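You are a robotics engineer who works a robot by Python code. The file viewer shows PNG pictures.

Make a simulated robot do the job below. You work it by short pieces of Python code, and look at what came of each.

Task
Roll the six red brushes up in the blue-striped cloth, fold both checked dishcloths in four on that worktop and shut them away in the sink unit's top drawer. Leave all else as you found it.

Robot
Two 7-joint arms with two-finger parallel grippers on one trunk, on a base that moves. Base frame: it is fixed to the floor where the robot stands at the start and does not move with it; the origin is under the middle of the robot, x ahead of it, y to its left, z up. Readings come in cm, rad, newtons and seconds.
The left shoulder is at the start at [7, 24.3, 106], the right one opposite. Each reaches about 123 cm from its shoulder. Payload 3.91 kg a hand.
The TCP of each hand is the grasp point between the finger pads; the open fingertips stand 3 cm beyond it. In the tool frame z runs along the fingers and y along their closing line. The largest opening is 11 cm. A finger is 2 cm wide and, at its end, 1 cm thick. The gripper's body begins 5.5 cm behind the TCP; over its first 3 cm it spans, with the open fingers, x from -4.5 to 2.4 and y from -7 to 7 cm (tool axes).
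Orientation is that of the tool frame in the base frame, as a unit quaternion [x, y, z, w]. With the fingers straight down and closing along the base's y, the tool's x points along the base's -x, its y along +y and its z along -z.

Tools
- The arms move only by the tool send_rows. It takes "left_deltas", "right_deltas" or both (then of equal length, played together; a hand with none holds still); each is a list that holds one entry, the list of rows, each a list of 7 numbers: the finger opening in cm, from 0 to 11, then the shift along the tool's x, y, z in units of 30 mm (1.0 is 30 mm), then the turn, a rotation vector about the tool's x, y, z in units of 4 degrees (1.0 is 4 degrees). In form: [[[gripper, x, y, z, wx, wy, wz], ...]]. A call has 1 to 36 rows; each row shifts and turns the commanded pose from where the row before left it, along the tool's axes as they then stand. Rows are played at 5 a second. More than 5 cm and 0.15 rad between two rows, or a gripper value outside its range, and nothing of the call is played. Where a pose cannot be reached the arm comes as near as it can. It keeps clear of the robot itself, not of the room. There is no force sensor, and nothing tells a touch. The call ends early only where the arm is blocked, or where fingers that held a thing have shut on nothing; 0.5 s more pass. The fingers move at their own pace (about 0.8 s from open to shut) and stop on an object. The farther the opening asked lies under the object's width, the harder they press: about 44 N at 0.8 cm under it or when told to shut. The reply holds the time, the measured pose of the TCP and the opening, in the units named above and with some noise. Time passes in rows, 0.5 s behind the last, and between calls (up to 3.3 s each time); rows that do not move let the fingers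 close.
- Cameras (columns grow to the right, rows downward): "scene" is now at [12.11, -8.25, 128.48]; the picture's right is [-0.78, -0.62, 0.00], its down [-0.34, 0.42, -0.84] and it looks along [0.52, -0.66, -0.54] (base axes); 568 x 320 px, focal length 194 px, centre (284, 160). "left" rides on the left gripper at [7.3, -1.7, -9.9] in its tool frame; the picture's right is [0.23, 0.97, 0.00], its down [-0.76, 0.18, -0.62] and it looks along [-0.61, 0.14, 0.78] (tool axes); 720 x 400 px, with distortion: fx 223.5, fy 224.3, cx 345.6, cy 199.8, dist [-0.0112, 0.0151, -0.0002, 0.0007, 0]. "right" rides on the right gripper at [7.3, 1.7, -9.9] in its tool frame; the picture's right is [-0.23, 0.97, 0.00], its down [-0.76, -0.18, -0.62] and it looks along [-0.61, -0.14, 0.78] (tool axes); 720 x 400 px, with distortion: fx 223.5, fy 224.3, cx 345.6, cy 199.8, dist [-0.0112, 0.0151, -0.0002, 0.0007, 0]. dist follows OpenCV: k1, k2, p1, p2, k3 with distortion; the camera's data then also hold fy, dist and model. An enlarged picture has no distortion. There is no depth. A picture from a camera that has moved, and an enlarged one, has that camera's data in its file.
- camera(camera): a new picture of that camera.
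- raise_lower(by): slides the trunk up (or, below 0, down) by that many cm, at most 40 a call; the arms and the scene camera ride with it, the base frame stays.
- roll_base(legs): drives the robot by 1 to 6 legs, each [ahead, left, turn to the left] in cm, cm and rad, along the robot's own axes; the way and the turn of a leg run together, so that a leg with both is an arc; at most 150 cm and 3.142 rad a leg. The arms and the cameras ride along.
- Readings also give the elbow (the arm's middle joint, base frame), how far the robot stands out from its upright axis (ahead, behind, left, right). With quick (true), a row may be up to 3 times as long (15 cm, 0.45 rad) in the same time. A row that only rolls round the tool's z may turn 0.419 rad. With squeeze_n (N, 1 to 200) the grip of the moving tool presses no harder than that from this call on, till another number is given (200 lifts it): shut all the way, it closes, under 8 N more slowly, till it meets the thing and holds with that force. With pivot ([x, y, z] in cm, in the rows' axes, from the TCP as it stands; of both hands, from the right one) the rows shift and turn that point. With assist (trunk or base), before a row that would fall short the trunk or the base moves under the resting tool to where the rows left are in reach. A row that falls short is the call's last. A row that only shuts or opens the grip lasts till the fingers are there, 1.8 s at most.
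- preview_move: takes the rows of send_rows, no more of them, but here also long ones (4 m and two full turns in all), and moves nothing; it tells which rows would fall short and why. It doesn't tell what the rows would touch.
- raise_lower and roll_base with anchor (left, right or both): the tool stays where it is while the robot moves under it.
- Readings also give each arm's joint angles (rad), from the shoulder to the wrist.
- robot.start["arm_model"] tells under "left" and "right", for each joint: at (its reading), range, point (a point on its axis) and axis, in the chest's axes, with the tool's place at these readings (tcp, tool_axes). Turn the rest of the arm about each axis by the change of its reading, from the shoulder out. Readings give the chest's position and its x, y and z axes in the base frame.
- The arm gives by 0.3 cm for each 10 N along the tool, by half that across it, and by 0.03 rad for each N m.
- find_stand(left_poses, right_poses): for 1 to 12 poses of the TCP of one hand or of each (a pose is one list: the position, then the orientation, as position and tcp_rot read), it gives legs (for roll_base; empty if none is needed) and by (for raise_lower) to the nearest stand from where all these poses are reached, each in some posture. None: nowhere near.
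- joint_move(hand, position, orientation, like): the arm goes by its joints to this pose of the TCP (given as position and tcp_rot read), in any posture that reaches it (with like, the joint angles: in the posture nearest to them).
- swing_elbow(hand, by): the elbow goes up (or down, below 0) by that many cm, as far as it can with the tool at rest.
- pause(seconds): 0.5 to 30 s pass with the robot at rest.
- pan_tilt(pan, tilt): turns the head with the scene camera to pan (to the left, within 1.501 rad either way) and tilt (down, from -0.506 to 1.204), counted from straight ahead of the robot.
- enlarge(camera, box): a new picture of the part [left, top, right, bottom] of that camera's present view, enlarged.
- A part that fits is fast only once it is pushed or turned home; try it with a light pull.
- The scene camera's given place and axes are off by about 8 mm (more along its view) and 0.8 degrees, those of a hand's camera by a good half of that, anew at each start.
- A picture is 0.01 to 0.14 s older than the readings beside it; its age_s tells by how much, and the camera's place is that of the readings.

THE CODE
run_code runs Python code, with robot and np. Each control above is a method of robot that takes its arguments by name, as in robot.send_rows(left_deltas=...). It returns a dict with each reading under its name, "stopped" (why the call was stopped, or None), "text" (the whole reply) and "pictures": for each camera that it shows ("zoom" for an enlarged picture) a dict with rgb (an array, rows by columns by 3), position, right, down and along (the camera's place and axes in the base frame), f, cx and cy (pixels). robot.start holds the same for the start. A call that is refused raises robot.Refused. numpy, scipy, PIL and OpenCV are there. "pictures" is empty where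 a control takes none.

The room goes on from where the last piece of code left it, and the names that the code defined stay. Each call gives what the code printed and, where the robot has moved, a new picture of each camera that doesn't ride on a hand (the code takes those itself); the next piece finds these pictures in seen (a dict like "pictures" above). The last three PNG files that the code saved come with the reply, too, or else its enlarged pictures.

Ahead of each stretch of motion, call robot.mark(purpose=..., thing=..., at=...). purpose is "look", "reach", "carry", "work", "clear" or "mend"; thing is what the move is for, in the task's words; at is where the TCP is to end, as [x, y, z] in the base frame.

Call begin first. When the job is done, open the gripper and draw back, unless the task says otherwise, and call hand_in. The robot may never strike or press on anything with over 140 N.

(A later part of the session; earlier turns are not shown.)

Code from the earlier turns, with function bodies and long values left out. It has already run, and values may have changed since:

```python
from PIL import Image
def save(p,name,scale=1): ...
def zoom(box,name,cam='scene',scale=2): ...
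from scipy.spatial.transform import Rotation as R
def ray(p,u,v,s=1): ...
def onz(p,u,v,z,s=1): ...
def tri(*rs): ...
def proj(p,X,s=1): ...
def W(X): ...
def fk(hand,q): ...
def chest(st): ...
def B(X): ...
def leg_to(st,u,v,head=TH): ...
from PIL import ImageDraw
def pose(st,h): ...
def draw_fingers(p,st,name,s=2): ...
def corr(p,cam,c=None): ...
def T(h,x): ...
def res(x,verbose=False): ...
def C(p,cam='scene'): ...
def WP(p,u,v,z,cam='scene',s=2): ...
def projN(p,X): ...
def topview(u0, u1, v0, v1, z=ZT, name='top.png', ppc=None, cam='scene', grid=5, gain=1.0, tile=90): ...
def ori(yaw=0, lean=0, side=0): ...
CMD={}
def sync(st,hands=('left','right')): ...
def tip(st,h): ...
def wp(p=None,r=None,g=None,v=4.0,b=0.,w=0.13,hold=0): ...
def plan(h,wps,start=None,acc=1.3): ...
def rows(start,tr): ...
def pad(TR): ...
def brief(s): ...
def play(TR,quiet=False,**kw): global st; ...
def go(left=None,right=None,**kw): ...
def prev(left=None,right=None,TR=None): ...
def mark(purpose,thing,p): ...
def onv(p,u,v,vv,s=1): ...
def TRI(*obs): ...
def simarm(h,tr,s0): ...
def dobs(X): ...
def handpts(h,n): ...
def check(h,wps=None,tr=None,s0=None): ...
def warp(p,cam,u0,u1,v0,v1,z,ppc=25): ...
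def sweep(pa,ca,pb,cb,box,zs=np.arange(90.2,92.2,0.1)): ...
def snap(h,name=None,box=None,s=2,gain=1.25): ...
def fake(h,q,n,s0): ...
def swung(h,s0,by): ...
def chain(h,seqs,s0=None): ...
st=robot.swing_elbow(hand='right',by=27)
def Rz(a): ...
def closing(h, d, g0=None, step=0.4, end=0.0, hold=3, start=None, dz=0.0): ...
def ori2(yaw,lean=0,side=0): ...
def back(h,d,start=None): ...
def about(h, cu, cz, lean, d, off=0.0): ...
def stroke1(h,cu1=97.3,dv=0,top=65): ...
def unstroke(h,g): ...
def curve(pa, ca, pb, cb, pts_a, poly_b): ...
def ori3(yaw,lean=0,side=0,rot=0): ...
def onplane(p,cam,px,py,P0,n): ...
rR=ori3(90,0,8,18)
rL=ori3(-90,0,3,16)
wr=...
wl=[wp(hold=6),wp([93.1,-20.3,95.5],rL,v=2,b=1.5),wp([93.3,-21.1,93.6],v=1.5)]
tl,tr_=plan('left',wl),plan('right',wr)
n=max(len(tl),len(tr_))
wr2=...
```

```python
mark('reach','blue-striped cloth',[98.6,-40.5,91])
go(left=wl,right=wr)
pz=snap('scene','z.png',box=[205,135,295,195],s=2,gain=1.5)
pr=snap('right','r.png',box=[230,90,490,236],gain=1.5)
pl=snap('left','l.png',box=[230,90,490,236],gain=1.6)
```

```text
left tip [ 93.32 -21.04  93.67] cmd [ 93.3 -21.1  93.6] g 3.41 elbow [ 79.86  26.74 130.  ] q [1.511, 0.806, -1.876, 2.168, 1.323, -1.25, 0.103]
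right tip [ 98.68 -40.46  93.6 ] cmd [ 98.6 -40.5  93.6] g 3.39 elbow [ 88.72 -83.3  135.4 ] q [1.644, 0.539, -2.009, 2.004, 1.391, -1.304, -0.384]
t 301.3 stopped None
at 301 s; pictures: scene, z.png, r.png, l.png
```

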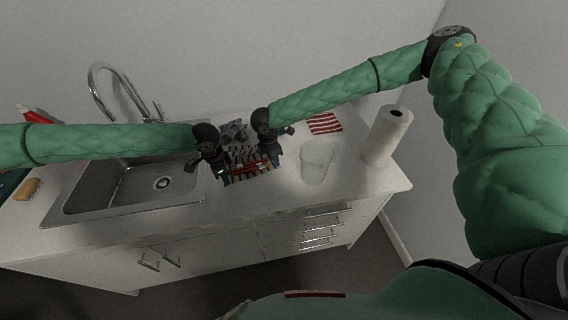

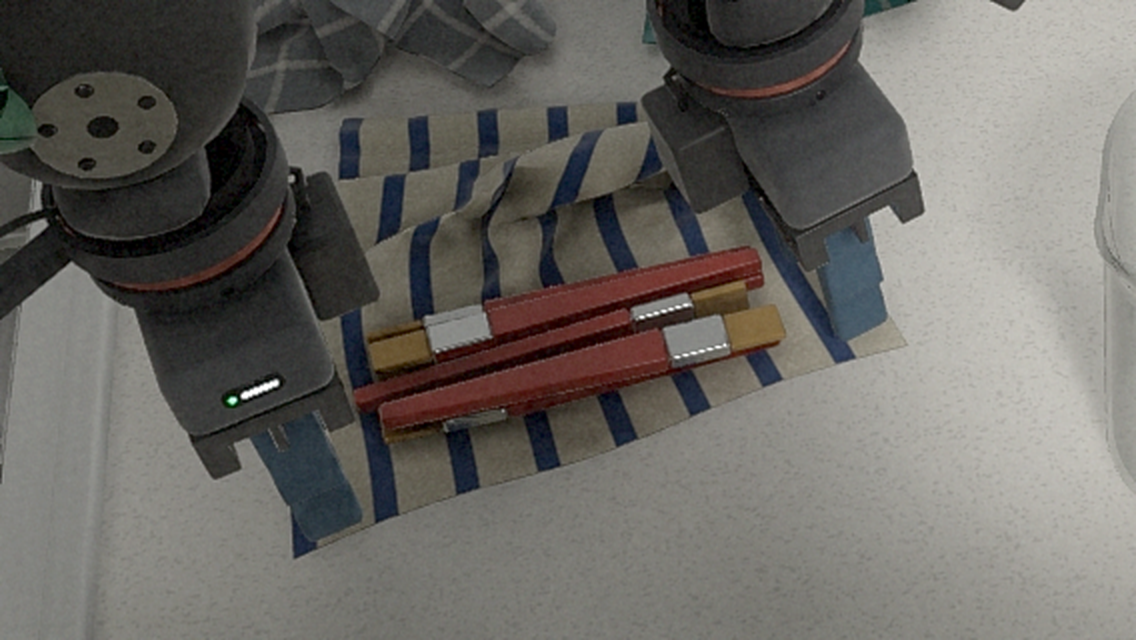

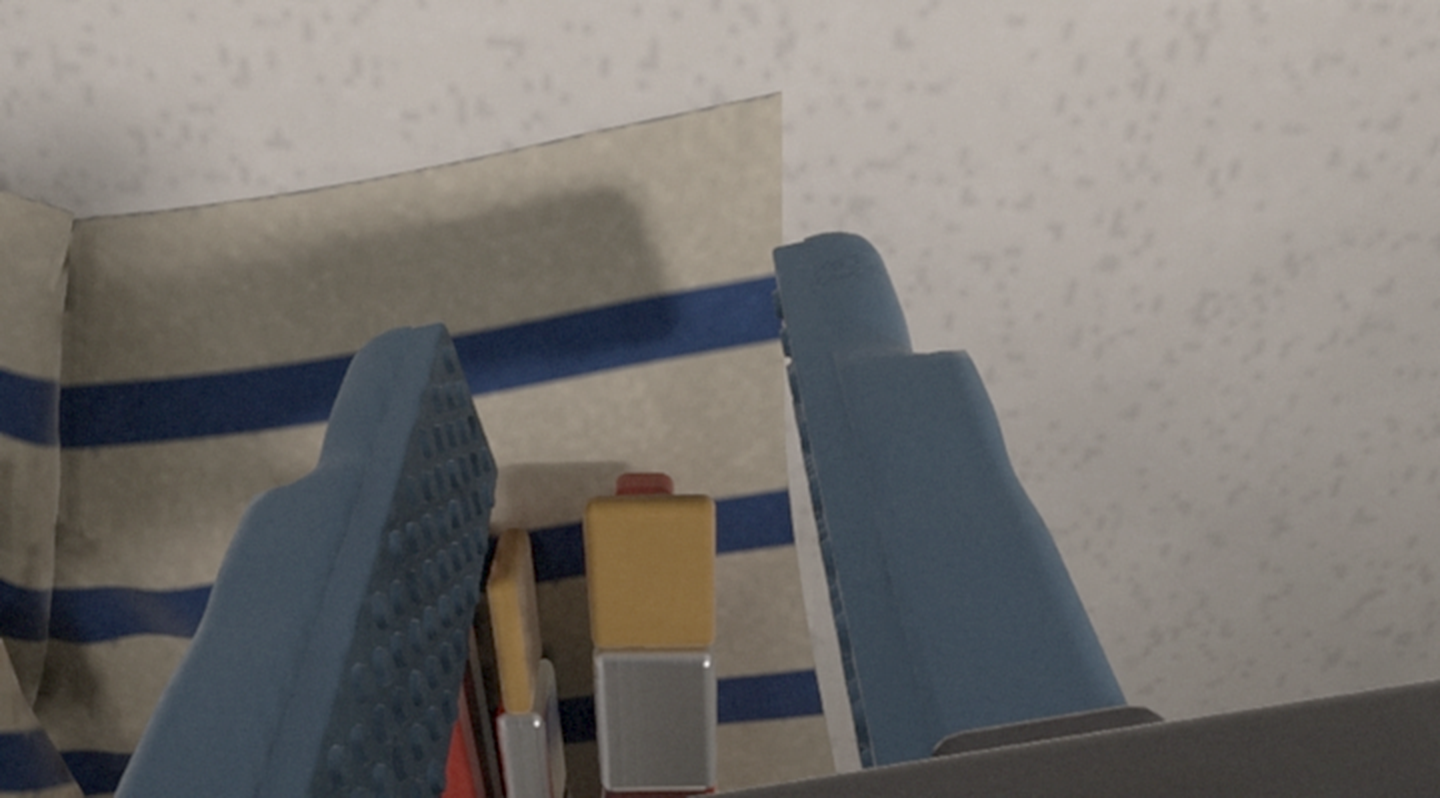

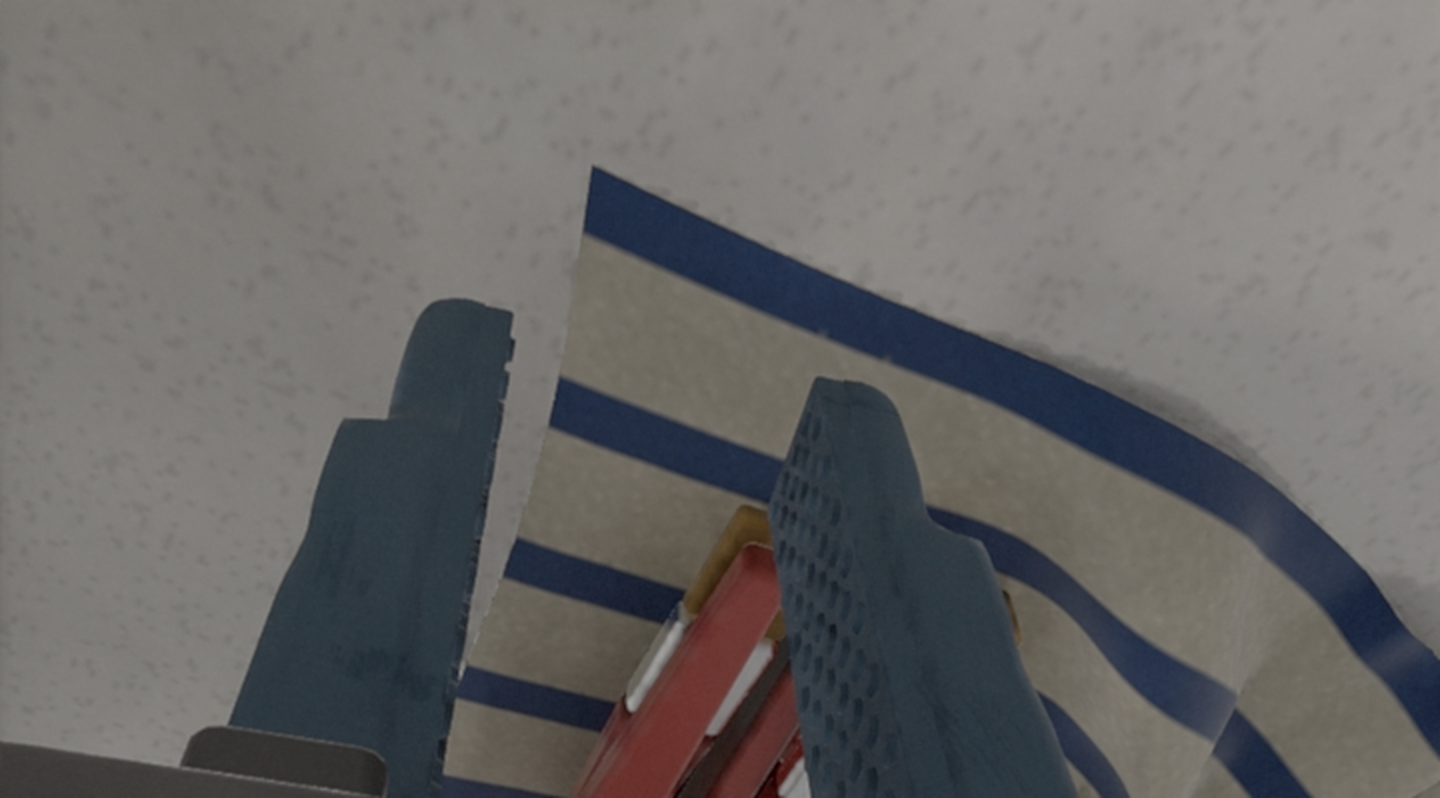

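```python
def foot(p,cam,poses,name,s=2,gain=1.5):
    q=corr(p,cam); im=Image.fromarray((255*(p['rgb']/255.)**(1/gain)).astype(np.uint8)); im=im.resize((im.width*s,im.height*s),Image.LANCZOS); d=ImageDraw.Draw(im)
    for P,r,g in poses:
        for sg in (-1,1):
            X=np.array([B(np.array(P,float)+r.apply([x,sg*y,0])) for x,y in [(-1,g/2),(1,g/2),(1,g/2+1),(-1,g/2+1),(-1,g/2)]])
            a,b=projN(q,X); d.line(list(zip(a*s,b*s)),fill=(255,255,0),width=2)
    im.save(name)
print(np.round(WP(pr,780,93,91.1,'right'),2),np.round(WP(pr,790,490,91.1,'right'),2),np.round(WP(pr,645,476,91.7,'right'),2))
print(np.round(WP(pl,594,166,91.1,'left'),2),np.round(WP(pl,552,425,91.1,'left'),2),np.round(WP(pl,745,508,91.7,'left'),2))
PR=[98.75,-40.75,91.1]; PL=[93.3,-21.0,91.1]
foot(pr,'right',[(PR,rR,3.4)],'r.png'); foot(pl,'left',[(PL,rL,3.4)],'l.png')
```

```text
[ 97.24 -43.01  91.1 ] [ 96.37 -37.99  91.1 ] [ 98.37 -38.28  91.7 ]
[ 91.69 -19.75  91.1 ] [ 92.94 -23.44  91.1 ] [ 95.91 -22.96  91.7 ]
at 301 s; pictures: r.png, l.png
```

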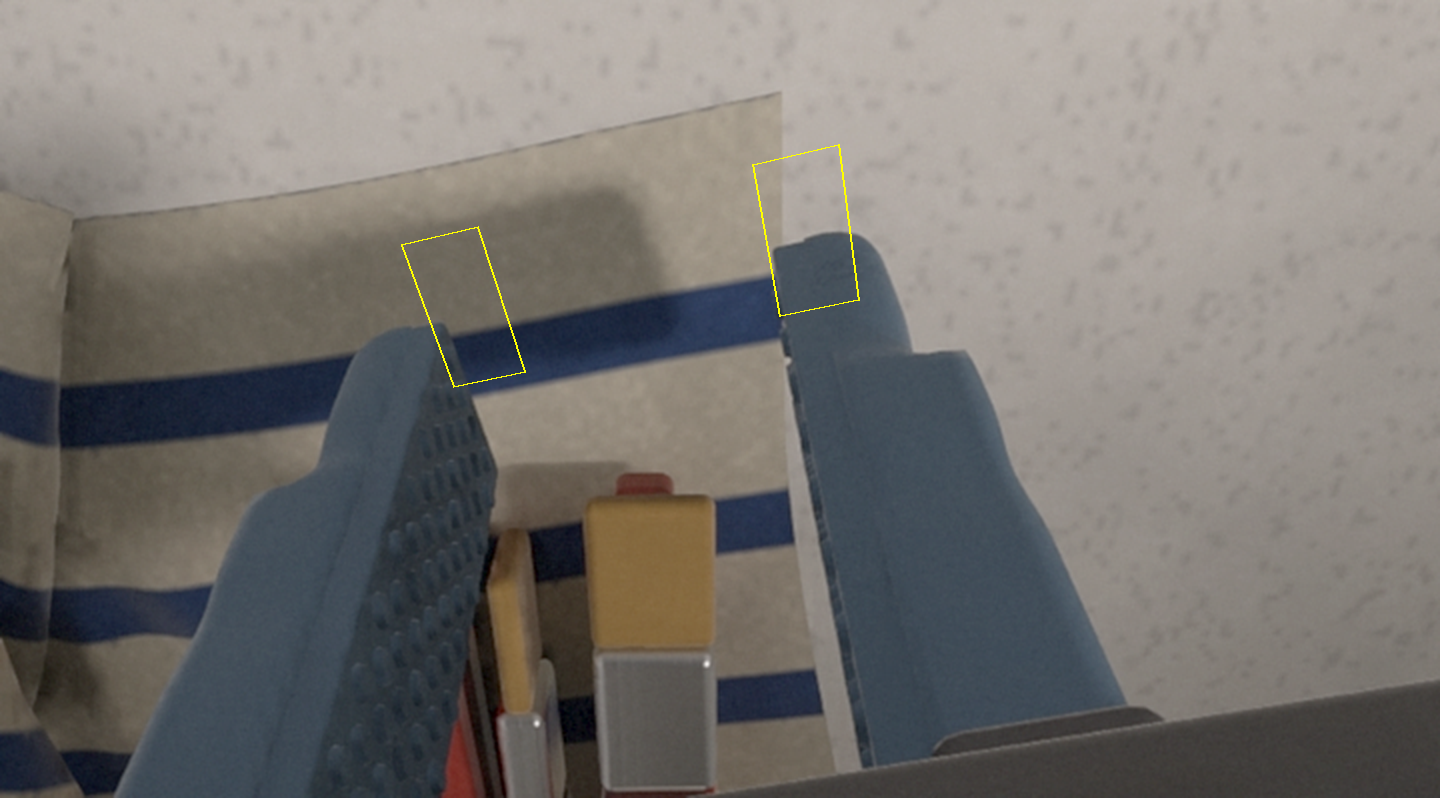

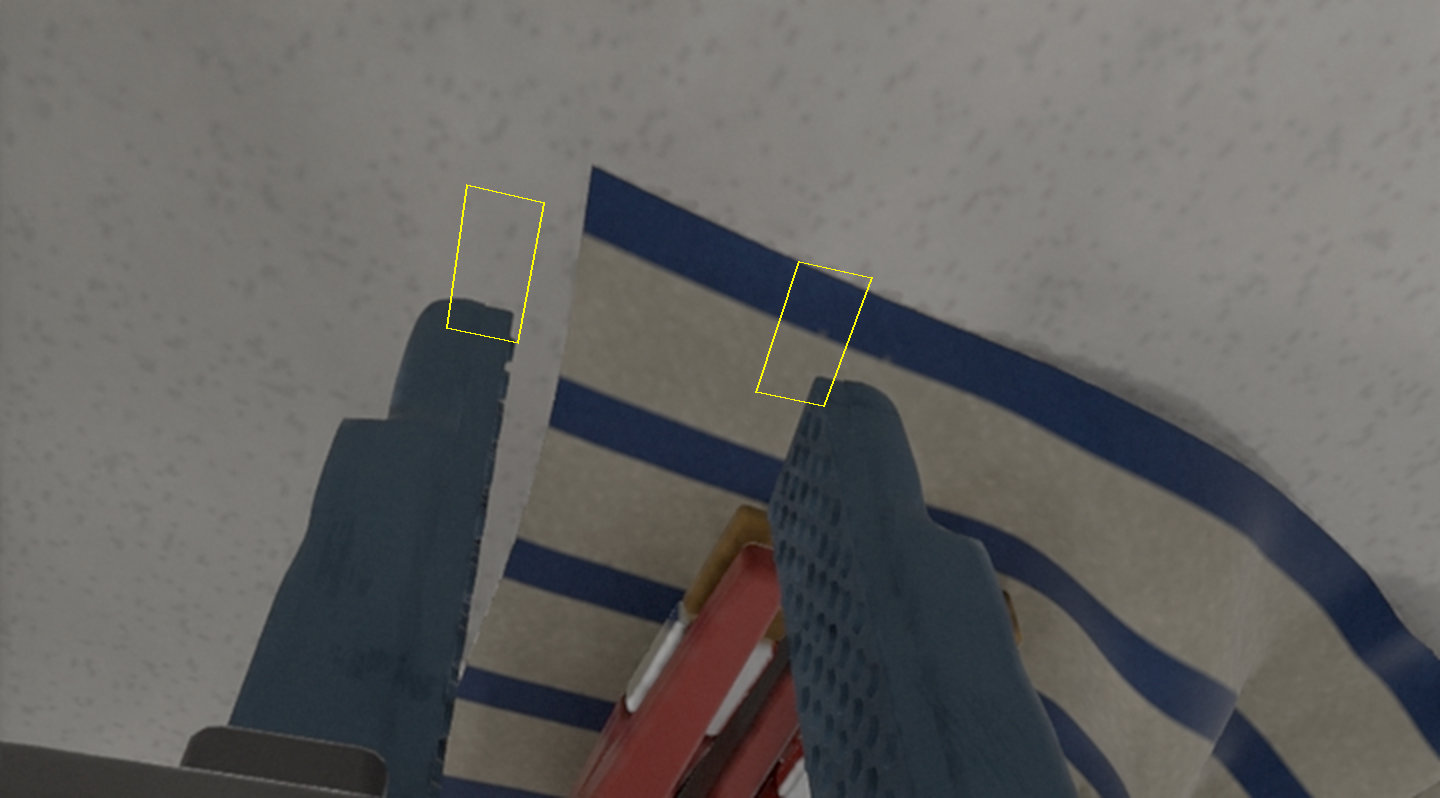

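```python
sync(st)
rR=ori3(90,0,8,14); rL=ori3(-90,0,3,16)
go(left=[wp([93.55,-21.2,90.88],rL,g=3.4,v=1.2)],right=[wp([98.35,-40.9,90.95],rR,g=3.4,v=1.2)],quiet=True)
play({'left':closing('left',Rz(16).apply([1,0,0])),'right':closing('right',Rz(14).apply([1,0,0]))},squeeze_n=25)
pz=snap('scene','z.png',box=[205,135,295,195],s=2,gain=1.5)
pr=snap('right','r.png',box=[230,90,490,236],gain=1.5)
pl=snap('left','l.png',box=[230,90,490,236],gain=1.6)
```

```text
left tip [ 95.13 -20.72  91.19] cmd [ 95.09 -20.76  90.88] g 0.2 elbow [ 80.42  25.9  129.1 ] q [1.489, 0.785, -1.895, 2.108, 1.297, -1.23, 0.082]
right tip [ 99.97 -40.48  91.32] cmd [ 99.9  -40.51  90.95] g 0.2 elbow [ 89.19 -82.35 134.  ] q [1.613, 0.52, -2.019, 1.95, 1.375, -1.295, -0.335]
t 305.0 stopped None
at 306 s; pictures: scene, z.png, r.png, l.png
```

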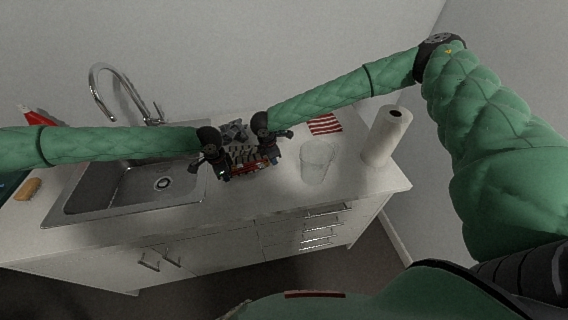

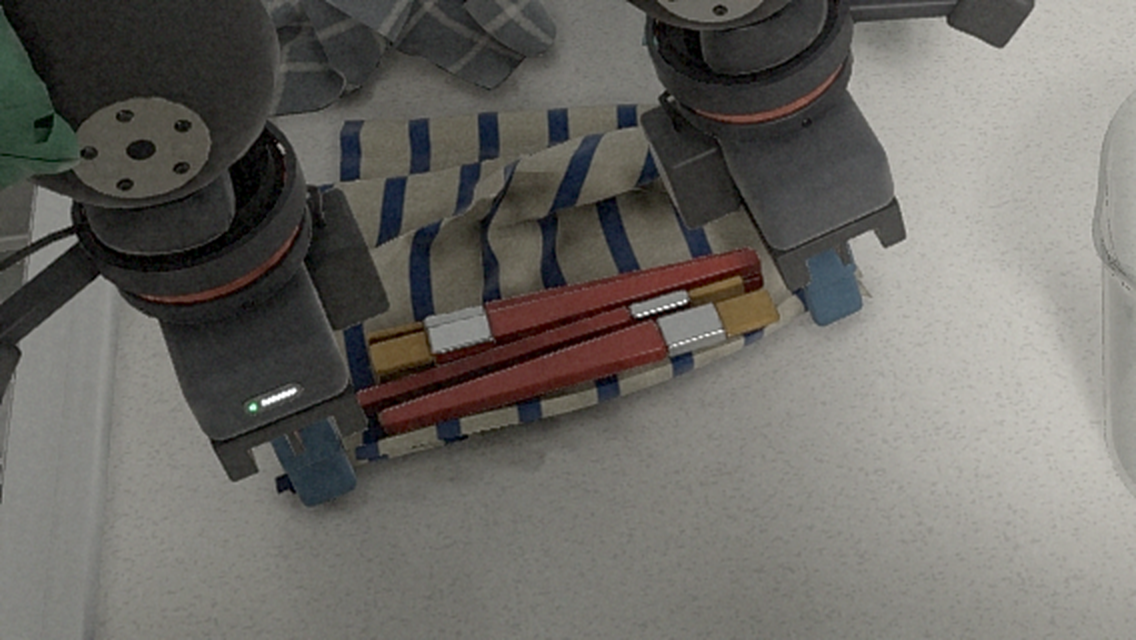

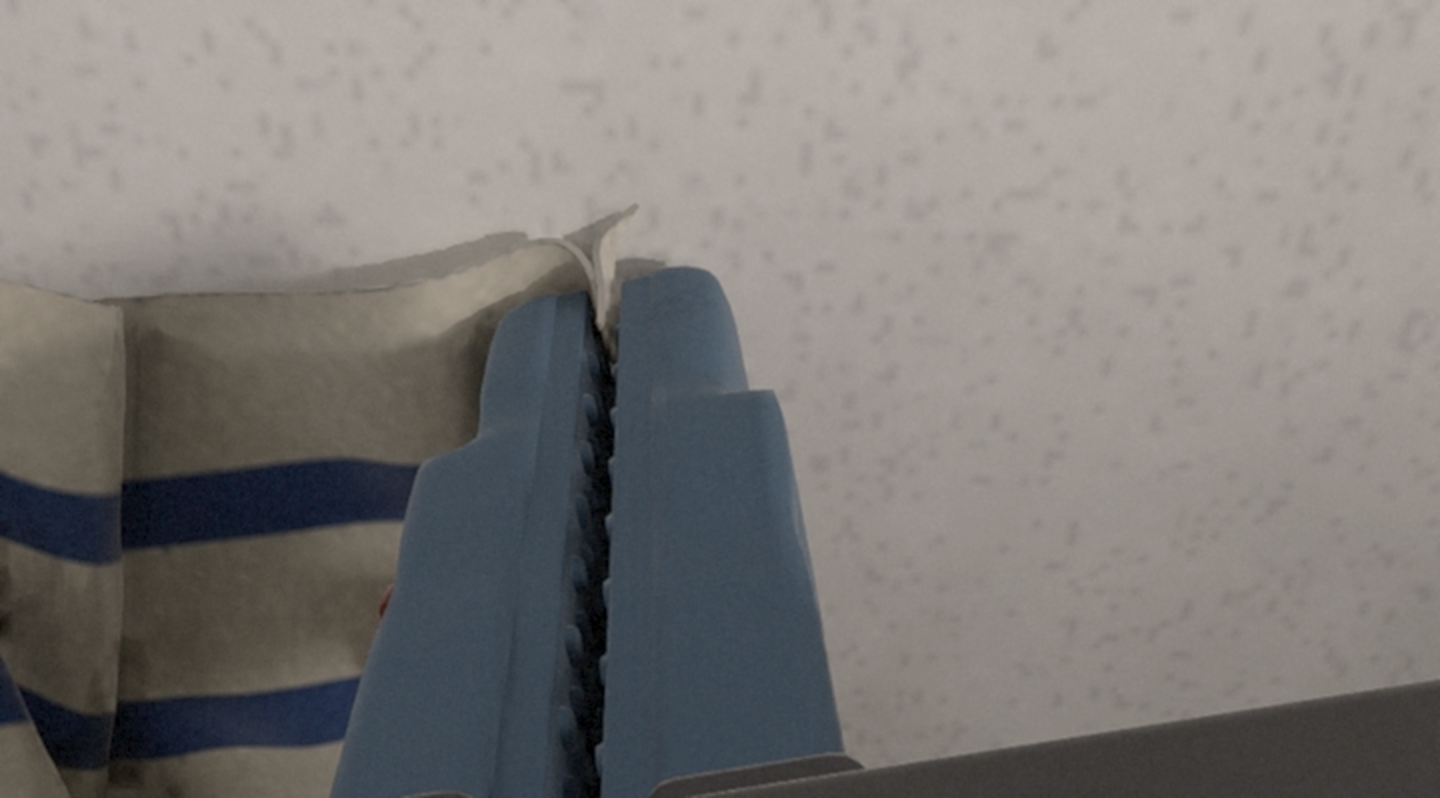

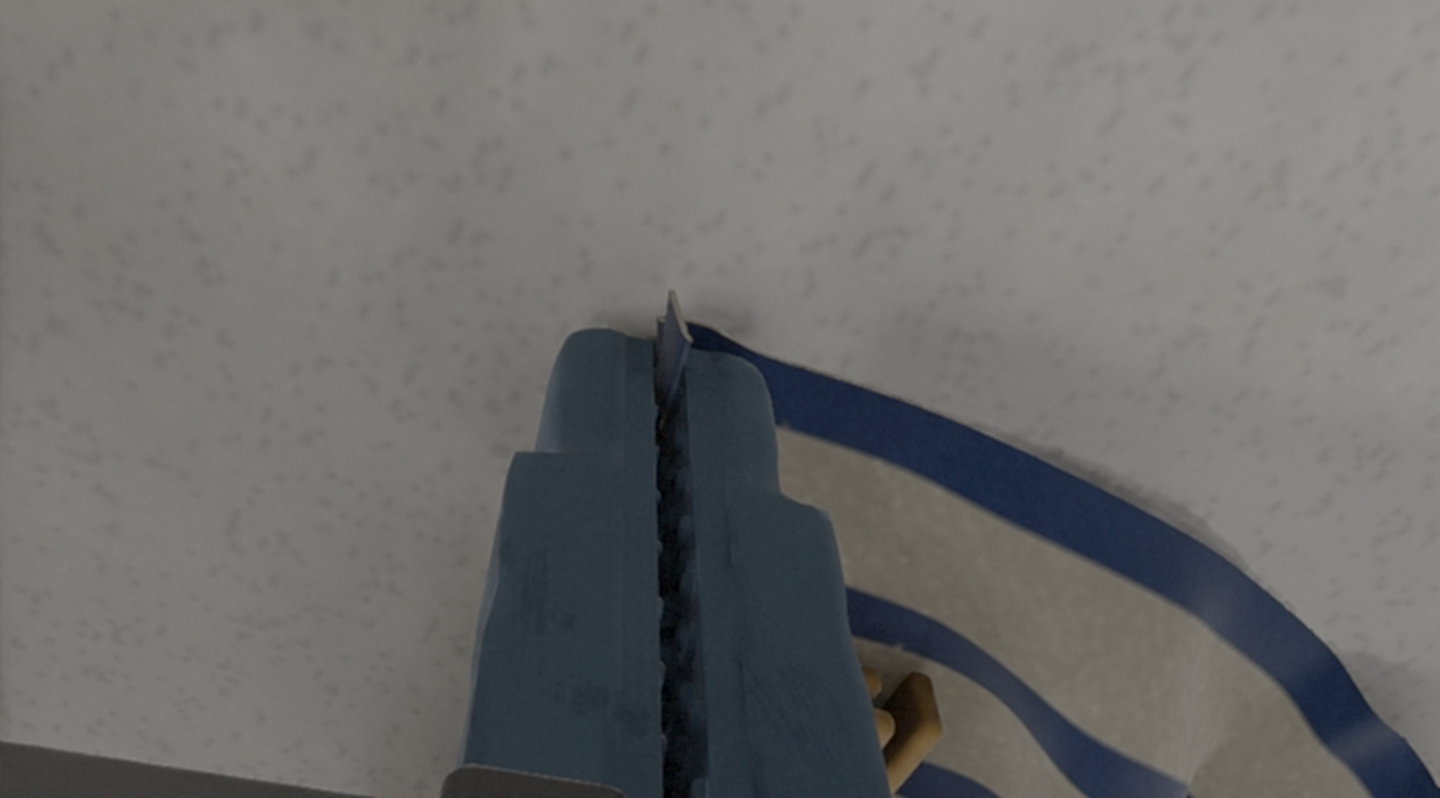

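```python
def pair(c,ang,z,half,sl=3,sr=10,lean=0):
    e=Rz(ang).apply([0,1,0]); c=np.array([c[0],c[1],z],float)
    return (c+e*half,ori3(-90,lean,sl,ang)),(c-e*half,ori3(90,lean,sr,ang))
def both(stages,v=2.0,b=2.0,**kw):
    # stages: list of ((pL,rL),(pR,rR)); both hands are timed by the same clock
    P0=[(dict(CMD['left']),dict(CMD['right']))]
    mid=lambda a,b_: (a+b_)/2
    pts=[((CMD['left']['p'],CMD['left']['r']),(CMD['right']['p'],CMD['right']['r']))]+list(stages)
    n=len(pts)-1; N=50; ss=np.linspace(0,n,n*N+1); ii=np.minimum(ss.astype(int),n-1); ff=ss-ii
    pos={}
    Ls=np.array([max(np.linalg.norm(pts[k+1][j][0]-pts[k][j][0]) for j in (0,1)) for k in range(n)])
    for j in (0,1):
        P=np.array([p[j][0] for p in pts]); q=P[ii]+(P[ii+1]-P[ii])*ff[:,None]
        for k in range(1,n):
            if b>0 and Ls[k-1]>1e-3 and Ls[k]>1e-3:
                f0=min(b/Ls[k-1],.5);f1=min(b/Ls[k],.5); A=P[k]+(P[k-1]-P[k])*f0;Cc=P[k]+(P[k+1]-P[k])*f1
                m=(ss>=k-f0)&(ss<=k+f1); t=np.where(ss[m]<k,.5*(ss[m]-k+f0)/f0,.5+.5*(ss[m]-k)/f1)[:,None]
                q[m]=(1-t)**2*A+2*t*(1-t)*P[k]+t*t*Cc
        pos[j]=q
    def rot(j,s):
        i=min(int(s),n-1); return pts[i][j][1]*R.from_rotvec((pts[i][j][1].inv()*pts[i+1][j][1]).as_rotvec()*(s-i))
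    dr=np.array([max((pts[k][j][1].inv()*pts[k+1][j][1]).magnitude() for j in (0,1)) for k in range(n)])[ii[:-1]]/N
    dp=np.maximum(*[np.linalg.norm(np.diff(pos[j],axis=0),axis=1) for j in (0,1)])
    ds=np.maximum(np.maximum(dp,dr*v/0.12),1e-6); vv=np.full(len(ds),float(v)); acc=kw.get('acc',0.8); x=0.4
    for k in range(len(vv)): x=min(vv[k],np.sqrt(x*x+2*acc*ds[k])); vv[k]=x
    x=0.3
    for k in range(len(vv))[::-1]: x=min(vv[k],np.sqrt(x*x+2*acc*ds[k])); vv[k]=x
    t=np.r_[0,np.cumsum(ds/vv)]; K=max(1,int(np.ceil(t[-1]))); TR={'left':[],'right':[]}
    for s in np.interp(np.linspace(0,t[-1],K+1)[1:],t,ss):
        for j,h in enumerate(('left','right')):
            TR[h].append(dict(p=np.array([np.interp(s,ss,pos[j][:,a]) for a in range(3)]),r=rot(j,s),g=kw.get('g',CMD[h]['g'])))
    return TR
def chk(TR):
    for h in TR: check(h,tr=TR[h])
H=10.17
TR=both([pair((97.2,-30.4),13.5,92.0,H,3,8),pair((92.5,-26.6),3,92.2,H,3,11),pair((83.0,-26.0),0,92.2,H,3,11)],v=1.6)
chk(TR)
mark('mend','blue-striped cloth',[83,-26,92.2])
play(TR)
pz=snap('scene','z.png',box=[195,135,305,215],s=2,gain=1.5)
pr=snap('right','r.png',gain=1.5)
pl=snap('left','l.png',gain=1.6)
```

```text
left 13 rows; end elbow [ 74.28  32.66 129.44] q [ 1.5   0.95 -1.97  2.37  1.21 -1.24 -0.1 ] maxerr 0.0001 {}
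right 13 rows; end elbow [ 91.44 -77.33 132.77] q [ 1.58  0.43 -2.01  2.22  1.35 -1.4   0.26] maxerr 0.0001 {'hand-jug': 2.1, 'hand-spout': 3.4, 'arm-jug': 7.4}
left tip [ 83.   -15.79  92.18] cmd [ 83.   -15.83  92.2 ] g 0.2 elbow [ 73.91  32.17 129.5 ] q [1.497, 0.953, -1.96, 2.374, 1.201, -1.251, -0.094]
right tip [ 83.04 -36.26  92.22] cmd [ 83.   -36.17  92.2 ] g 0.2 elbow [ 91.12 -77.86 132.5 ] q [1.585, 0.431, -2.018, 2.225, 1.342, -1.408, 0.26]
t 309.5 stopped None
at 310 s; pictures: scene, z.png, r.png, l.png
```

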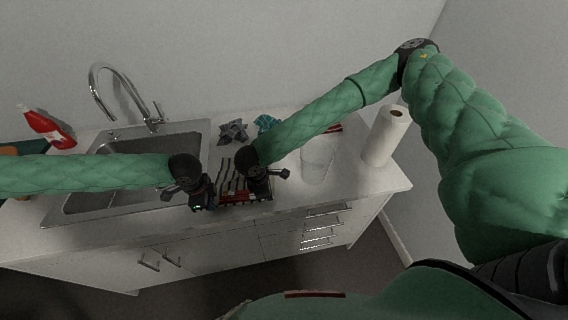

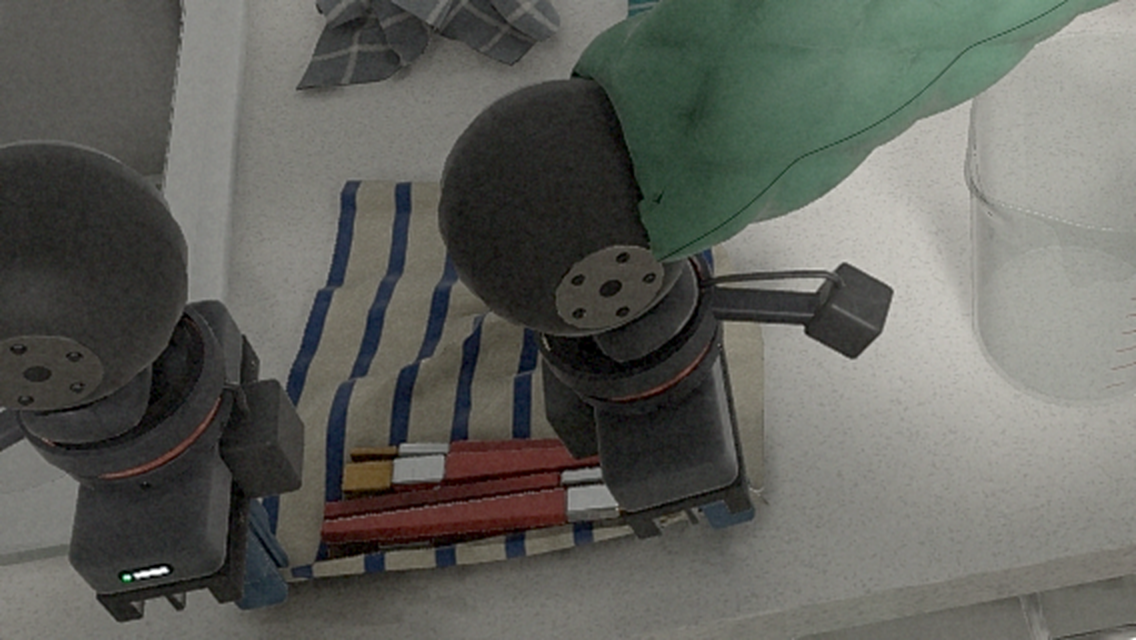

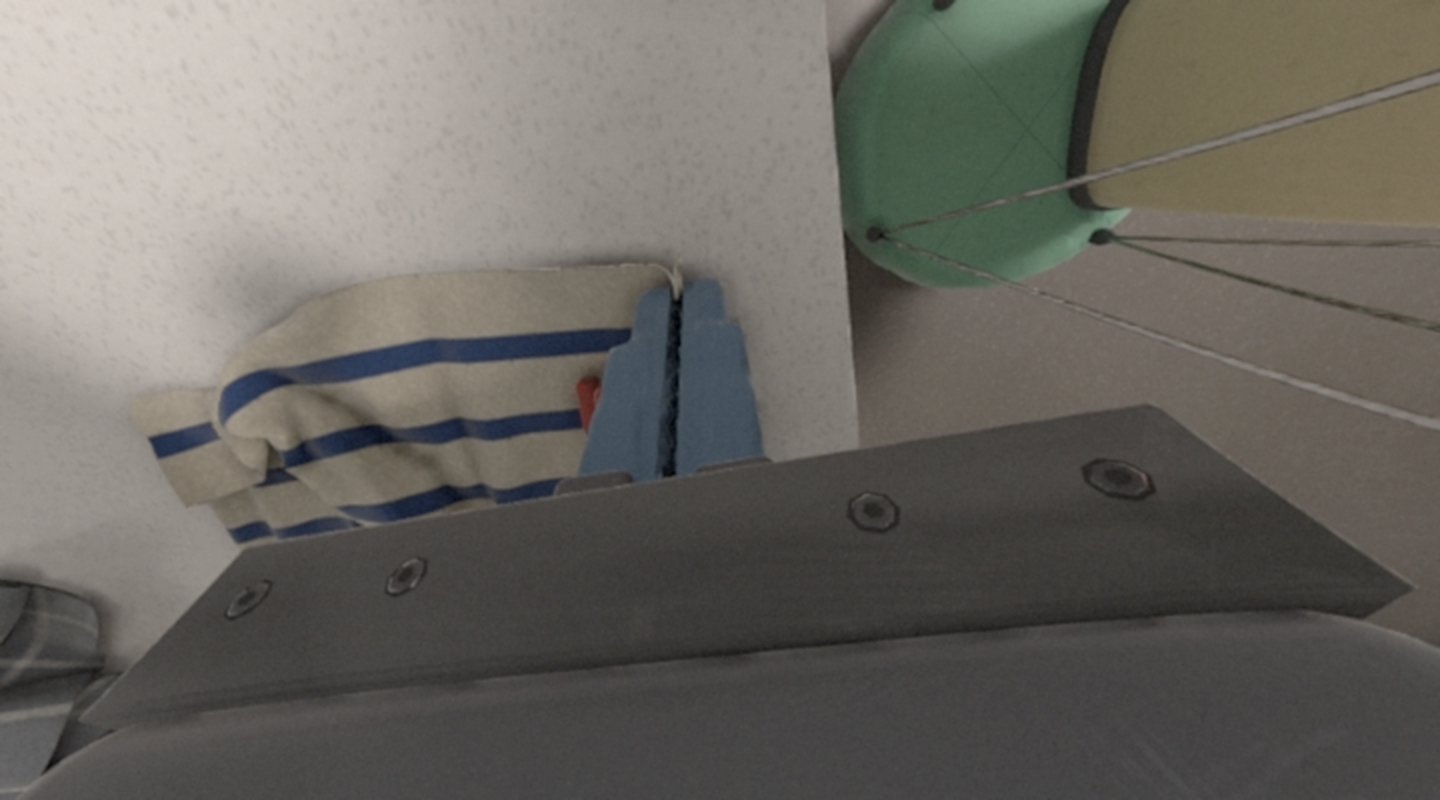

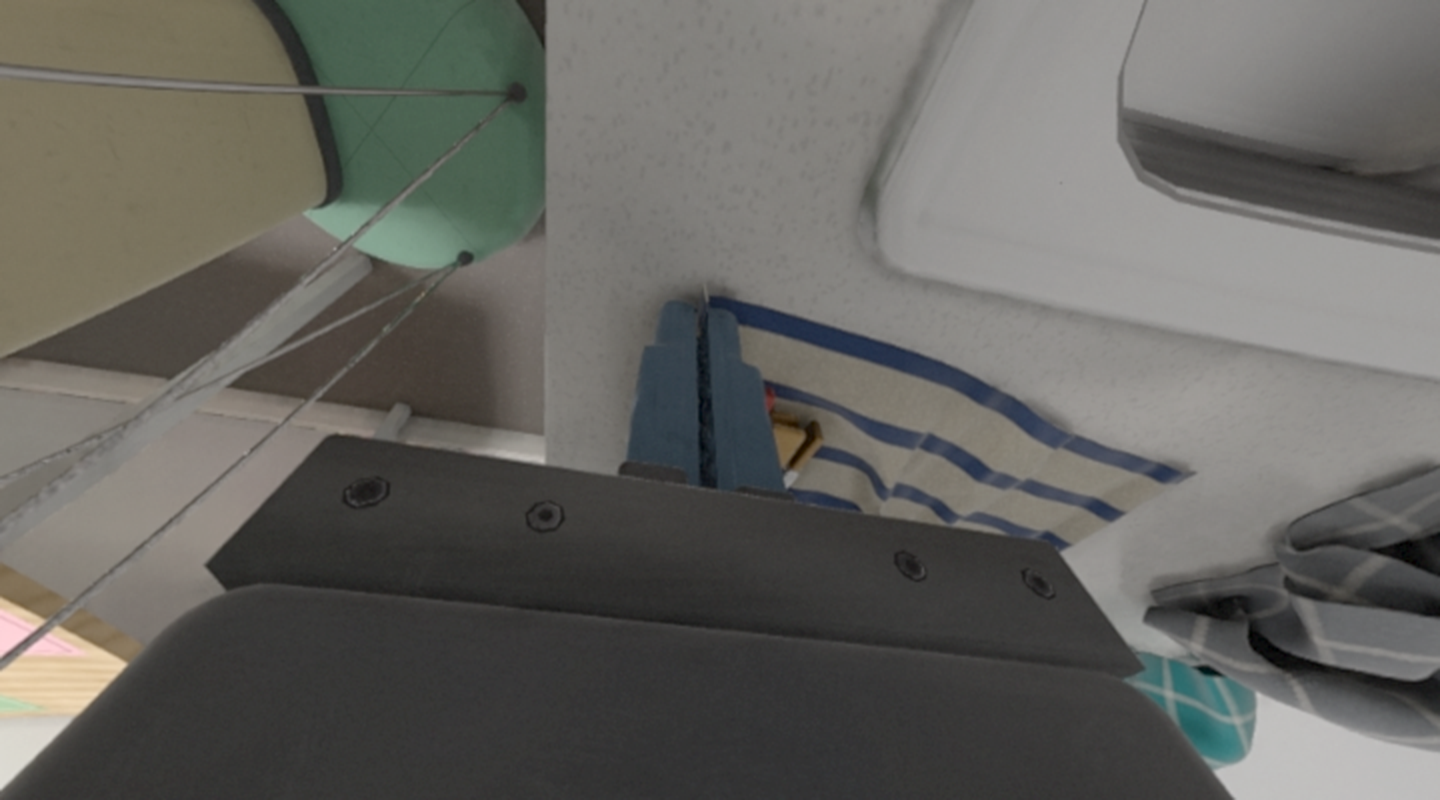

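```python
pr=snap('right','r.png',box=[50,130,310,280],gain=1.5)
pl=snap('left','l.png',box=[360,130,620,280],gain=1.6)
print(np.round(WP(pz,343,181,91.1),1))
```

```text
[107.3 -18.3  91.1]
at 310 s; pictures: r.png, l.png
```

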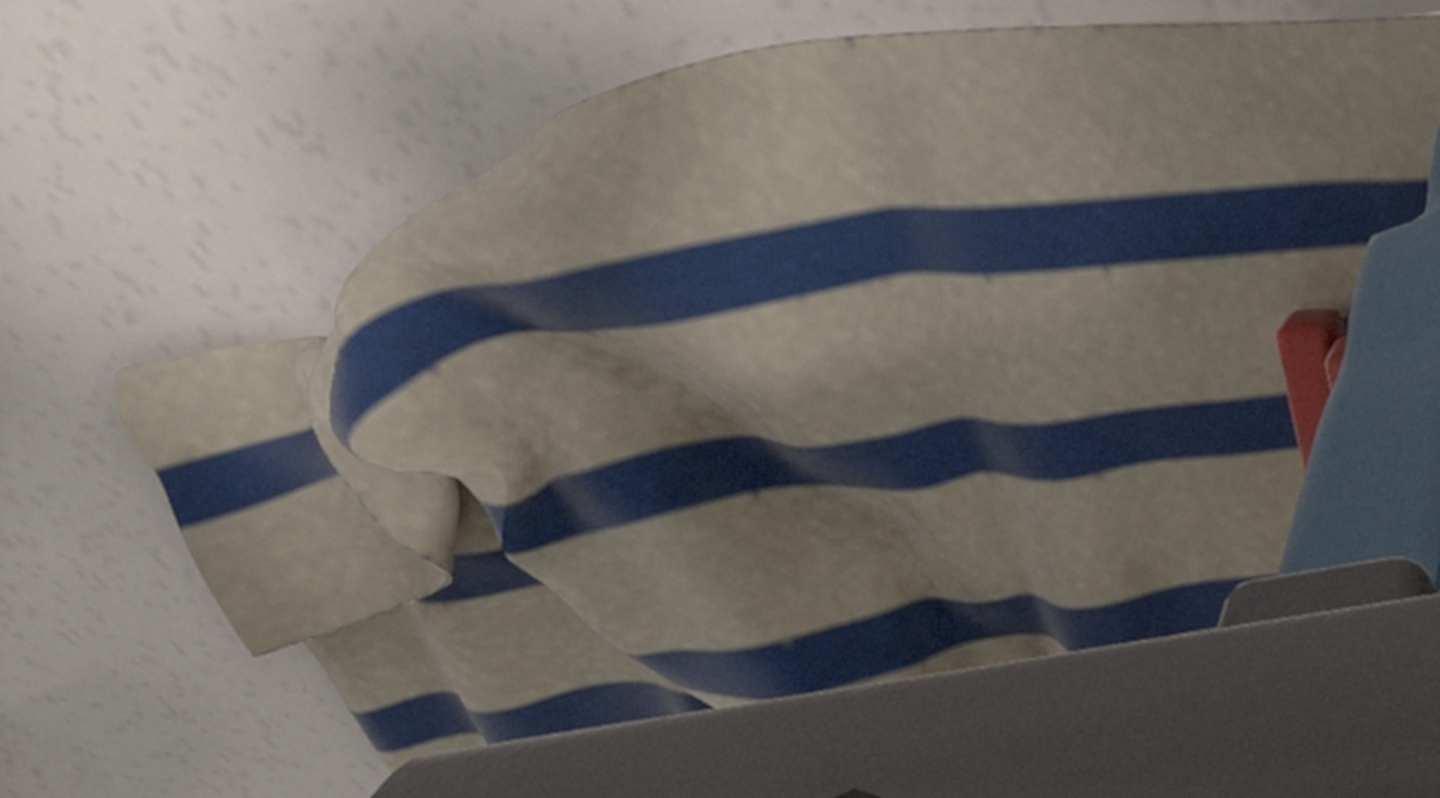

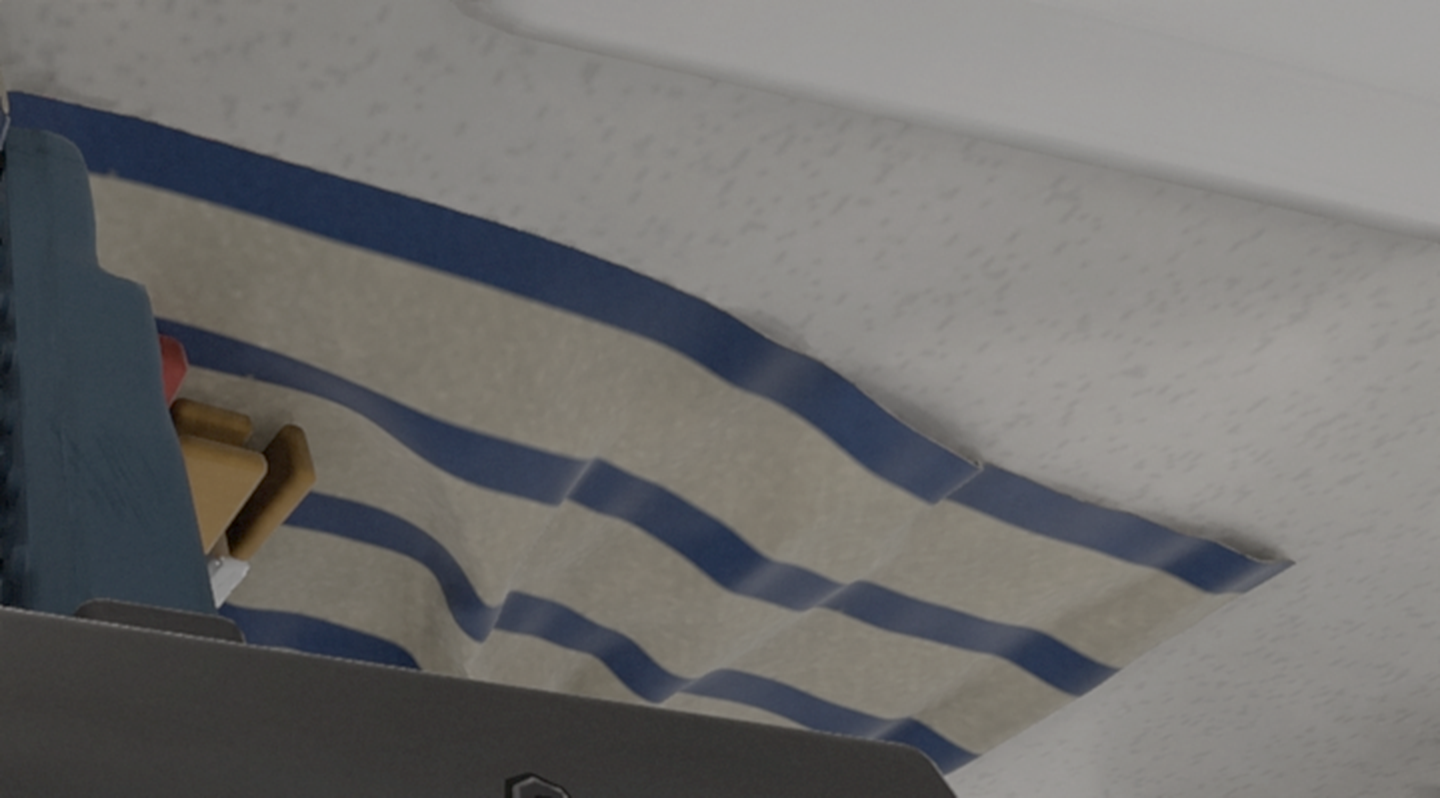

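```python
TR=both([pair((84.2,-26),0,94.9,H,3,11,-3),pair((86.4,-26),0,96.5,H,3,11,-7),pair((88.6,-26),0,96.9,H,3,11,-10)],v=0.9)
chk(TR)
mark('work','blue-striped cloth',[88.6,-26,96.9])
play(TR)
pz=snap('scene','z.png',box=[205,145,295,215],s=2,gain=1.5)
pr=snap('right','r.png',box=[200,100,460,250],gain=1.5)
pl=snap('left','l.png',box=[250,100,510,250],gain=1.6)
```

```text
left 10 rows; end elbow [ 76.26  31.38 131.87] q [ 1.57  0.91 -1.89  2.21  1.56 -1.32 -0.3 ] maxerr 0.0001 {}
right 10 rows; end elbow [ 90.76 -79.04 134.81] q [ 1.62  0.47 -1.93  2.08  1.62 -1.44 -0.  ] maxerr 0.0001 {'hand-jug': 6.4, 'hand-spout': 6.1}
left tip [ 88.63 -15.78  96.82] cmd [ 88.6  -15.83  96.9 ] g 0.2 elbow [ 75.79  30.79 132.7 ] q [1.583, 0.913, -1.902, 2.217, 1.548, -1.307, -0.284]
right tip [ 88.64 -36.23  96.84] cmd [ 88.6  -36.17  96.9 ] g 0.2 elbow [ 90.51 -79.52 135.1 ] q [1.63, 0.466, -1.941, 2.082, 1.618, -1.433, 0.005]
t 312.5 stopped None
at 313 s; pictures: scene, z.png, r.png, l.png
```

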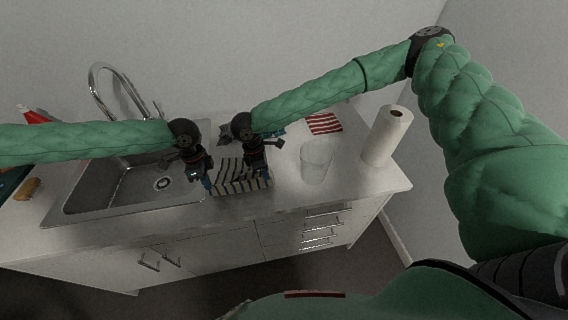

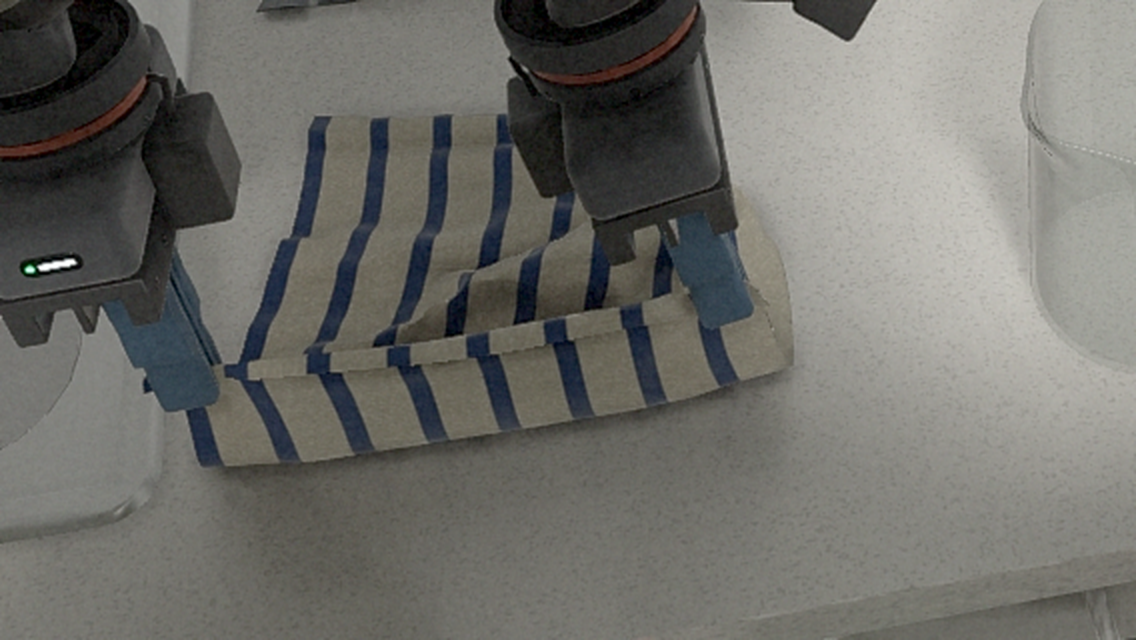

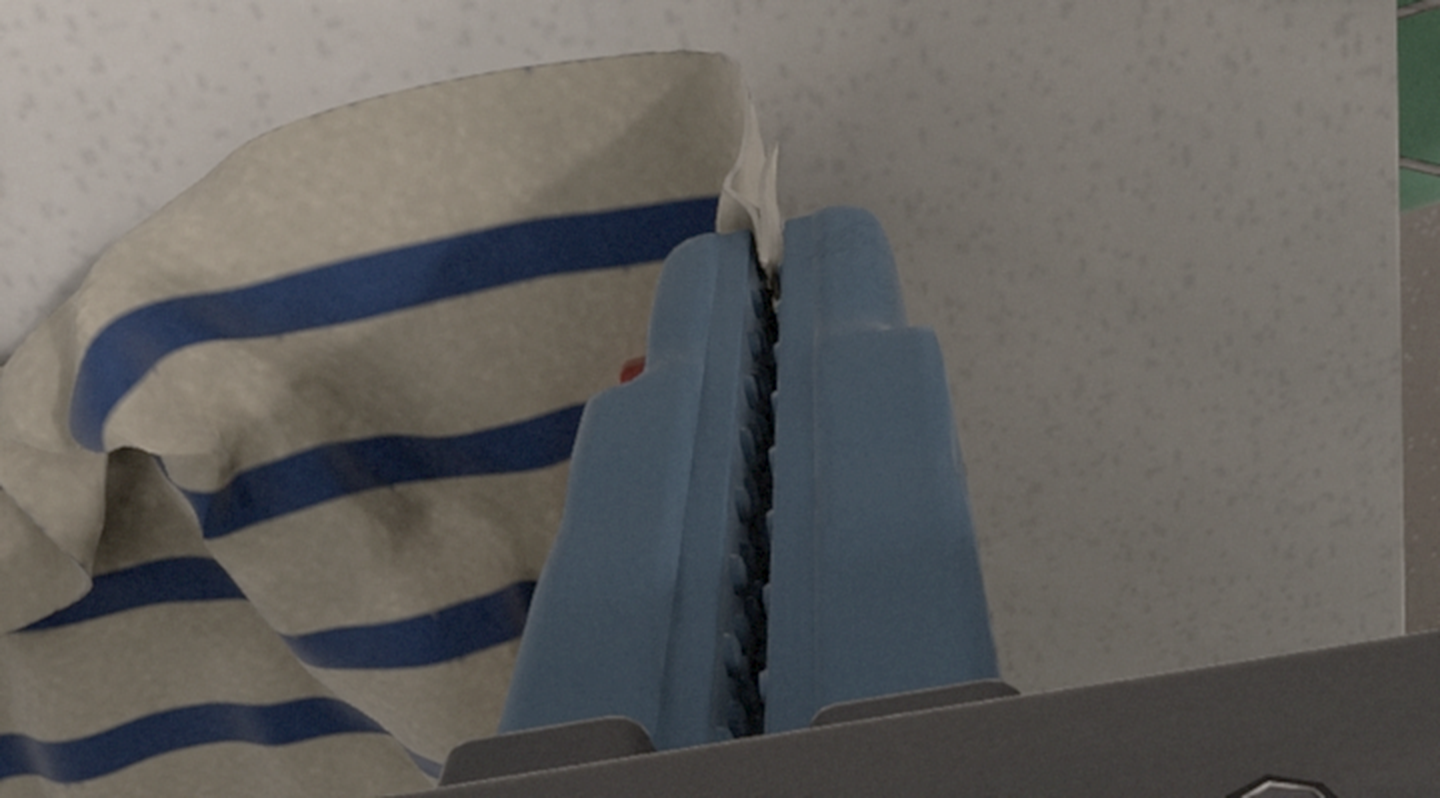

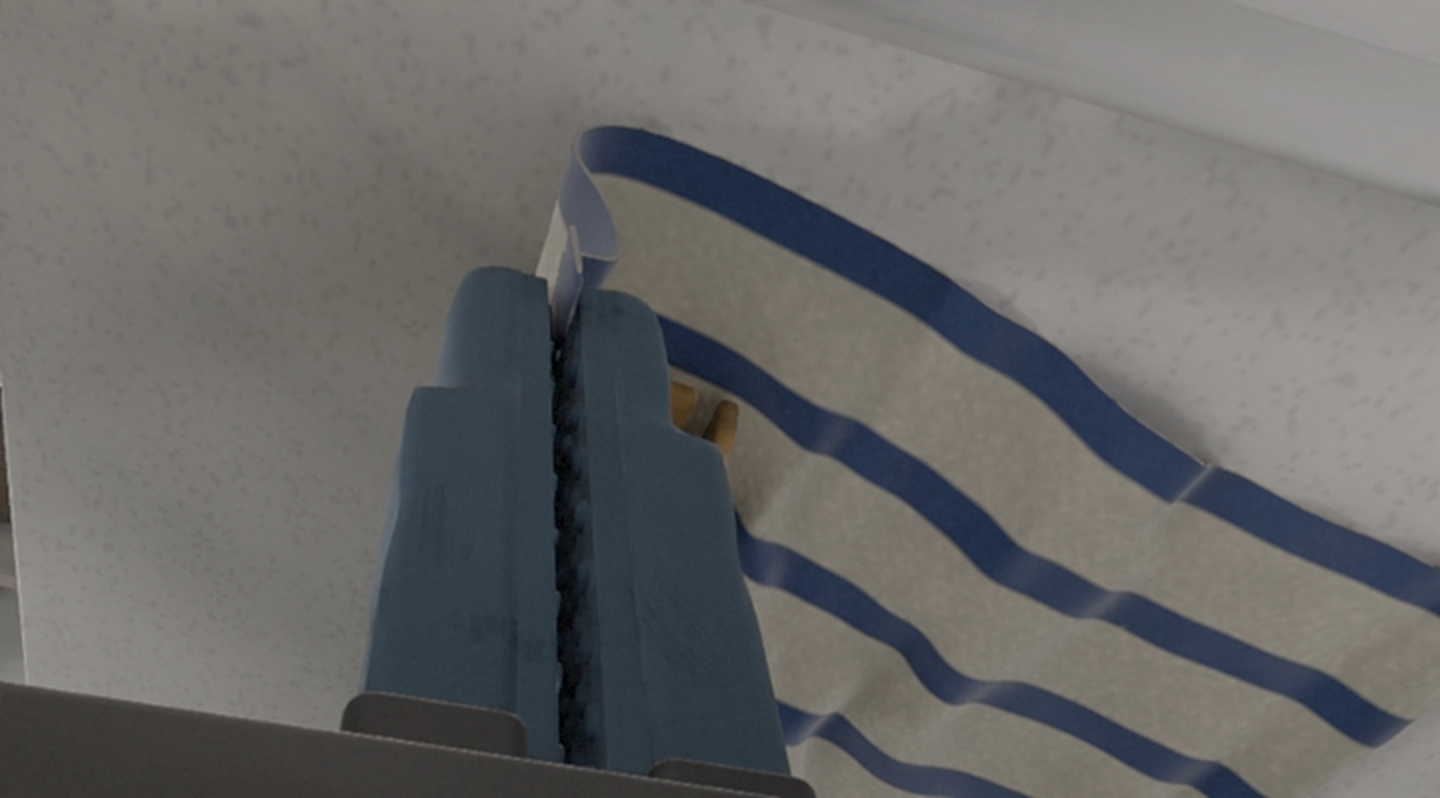

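```python
print('far L',np.round(WP(pl,738,408,91.9,'left'),2),np.round(WP(pl,738,408,92.6,'left'),2),'far R',np.round(WP(pr,622,368,91.7,'right'),2),np.round(WP(pr,622,368,92.5,'right'),2))
for px,py in ((205,464),(360,452),(510,429),(660,402),(792,365)): print(np.round(WP(pz,px,py,91.4),2))
print('far corner',np.round(WP(pz,316,117,91.1),2))
```

```text
far L [ 91.9  -18.88  91.9 ] [ 91.77 -18.45  92.6 ] far R [ 91.22 -34.42  91.7 ] [ 91.14 -34.66  92.5 ]
[ 88.54 -14.66  91.4 ]
[ 87.95 -20.84  91.4 ]
[ 87.92 -26.89  91.4 ]
[ 88.08 -33.07  91.4 ]
[ 88.89 -38.72  91.4 ]
far corner [107.24 -18.53  91.1 ]
at 313 s; pictures: none, as the robot has not moved
```

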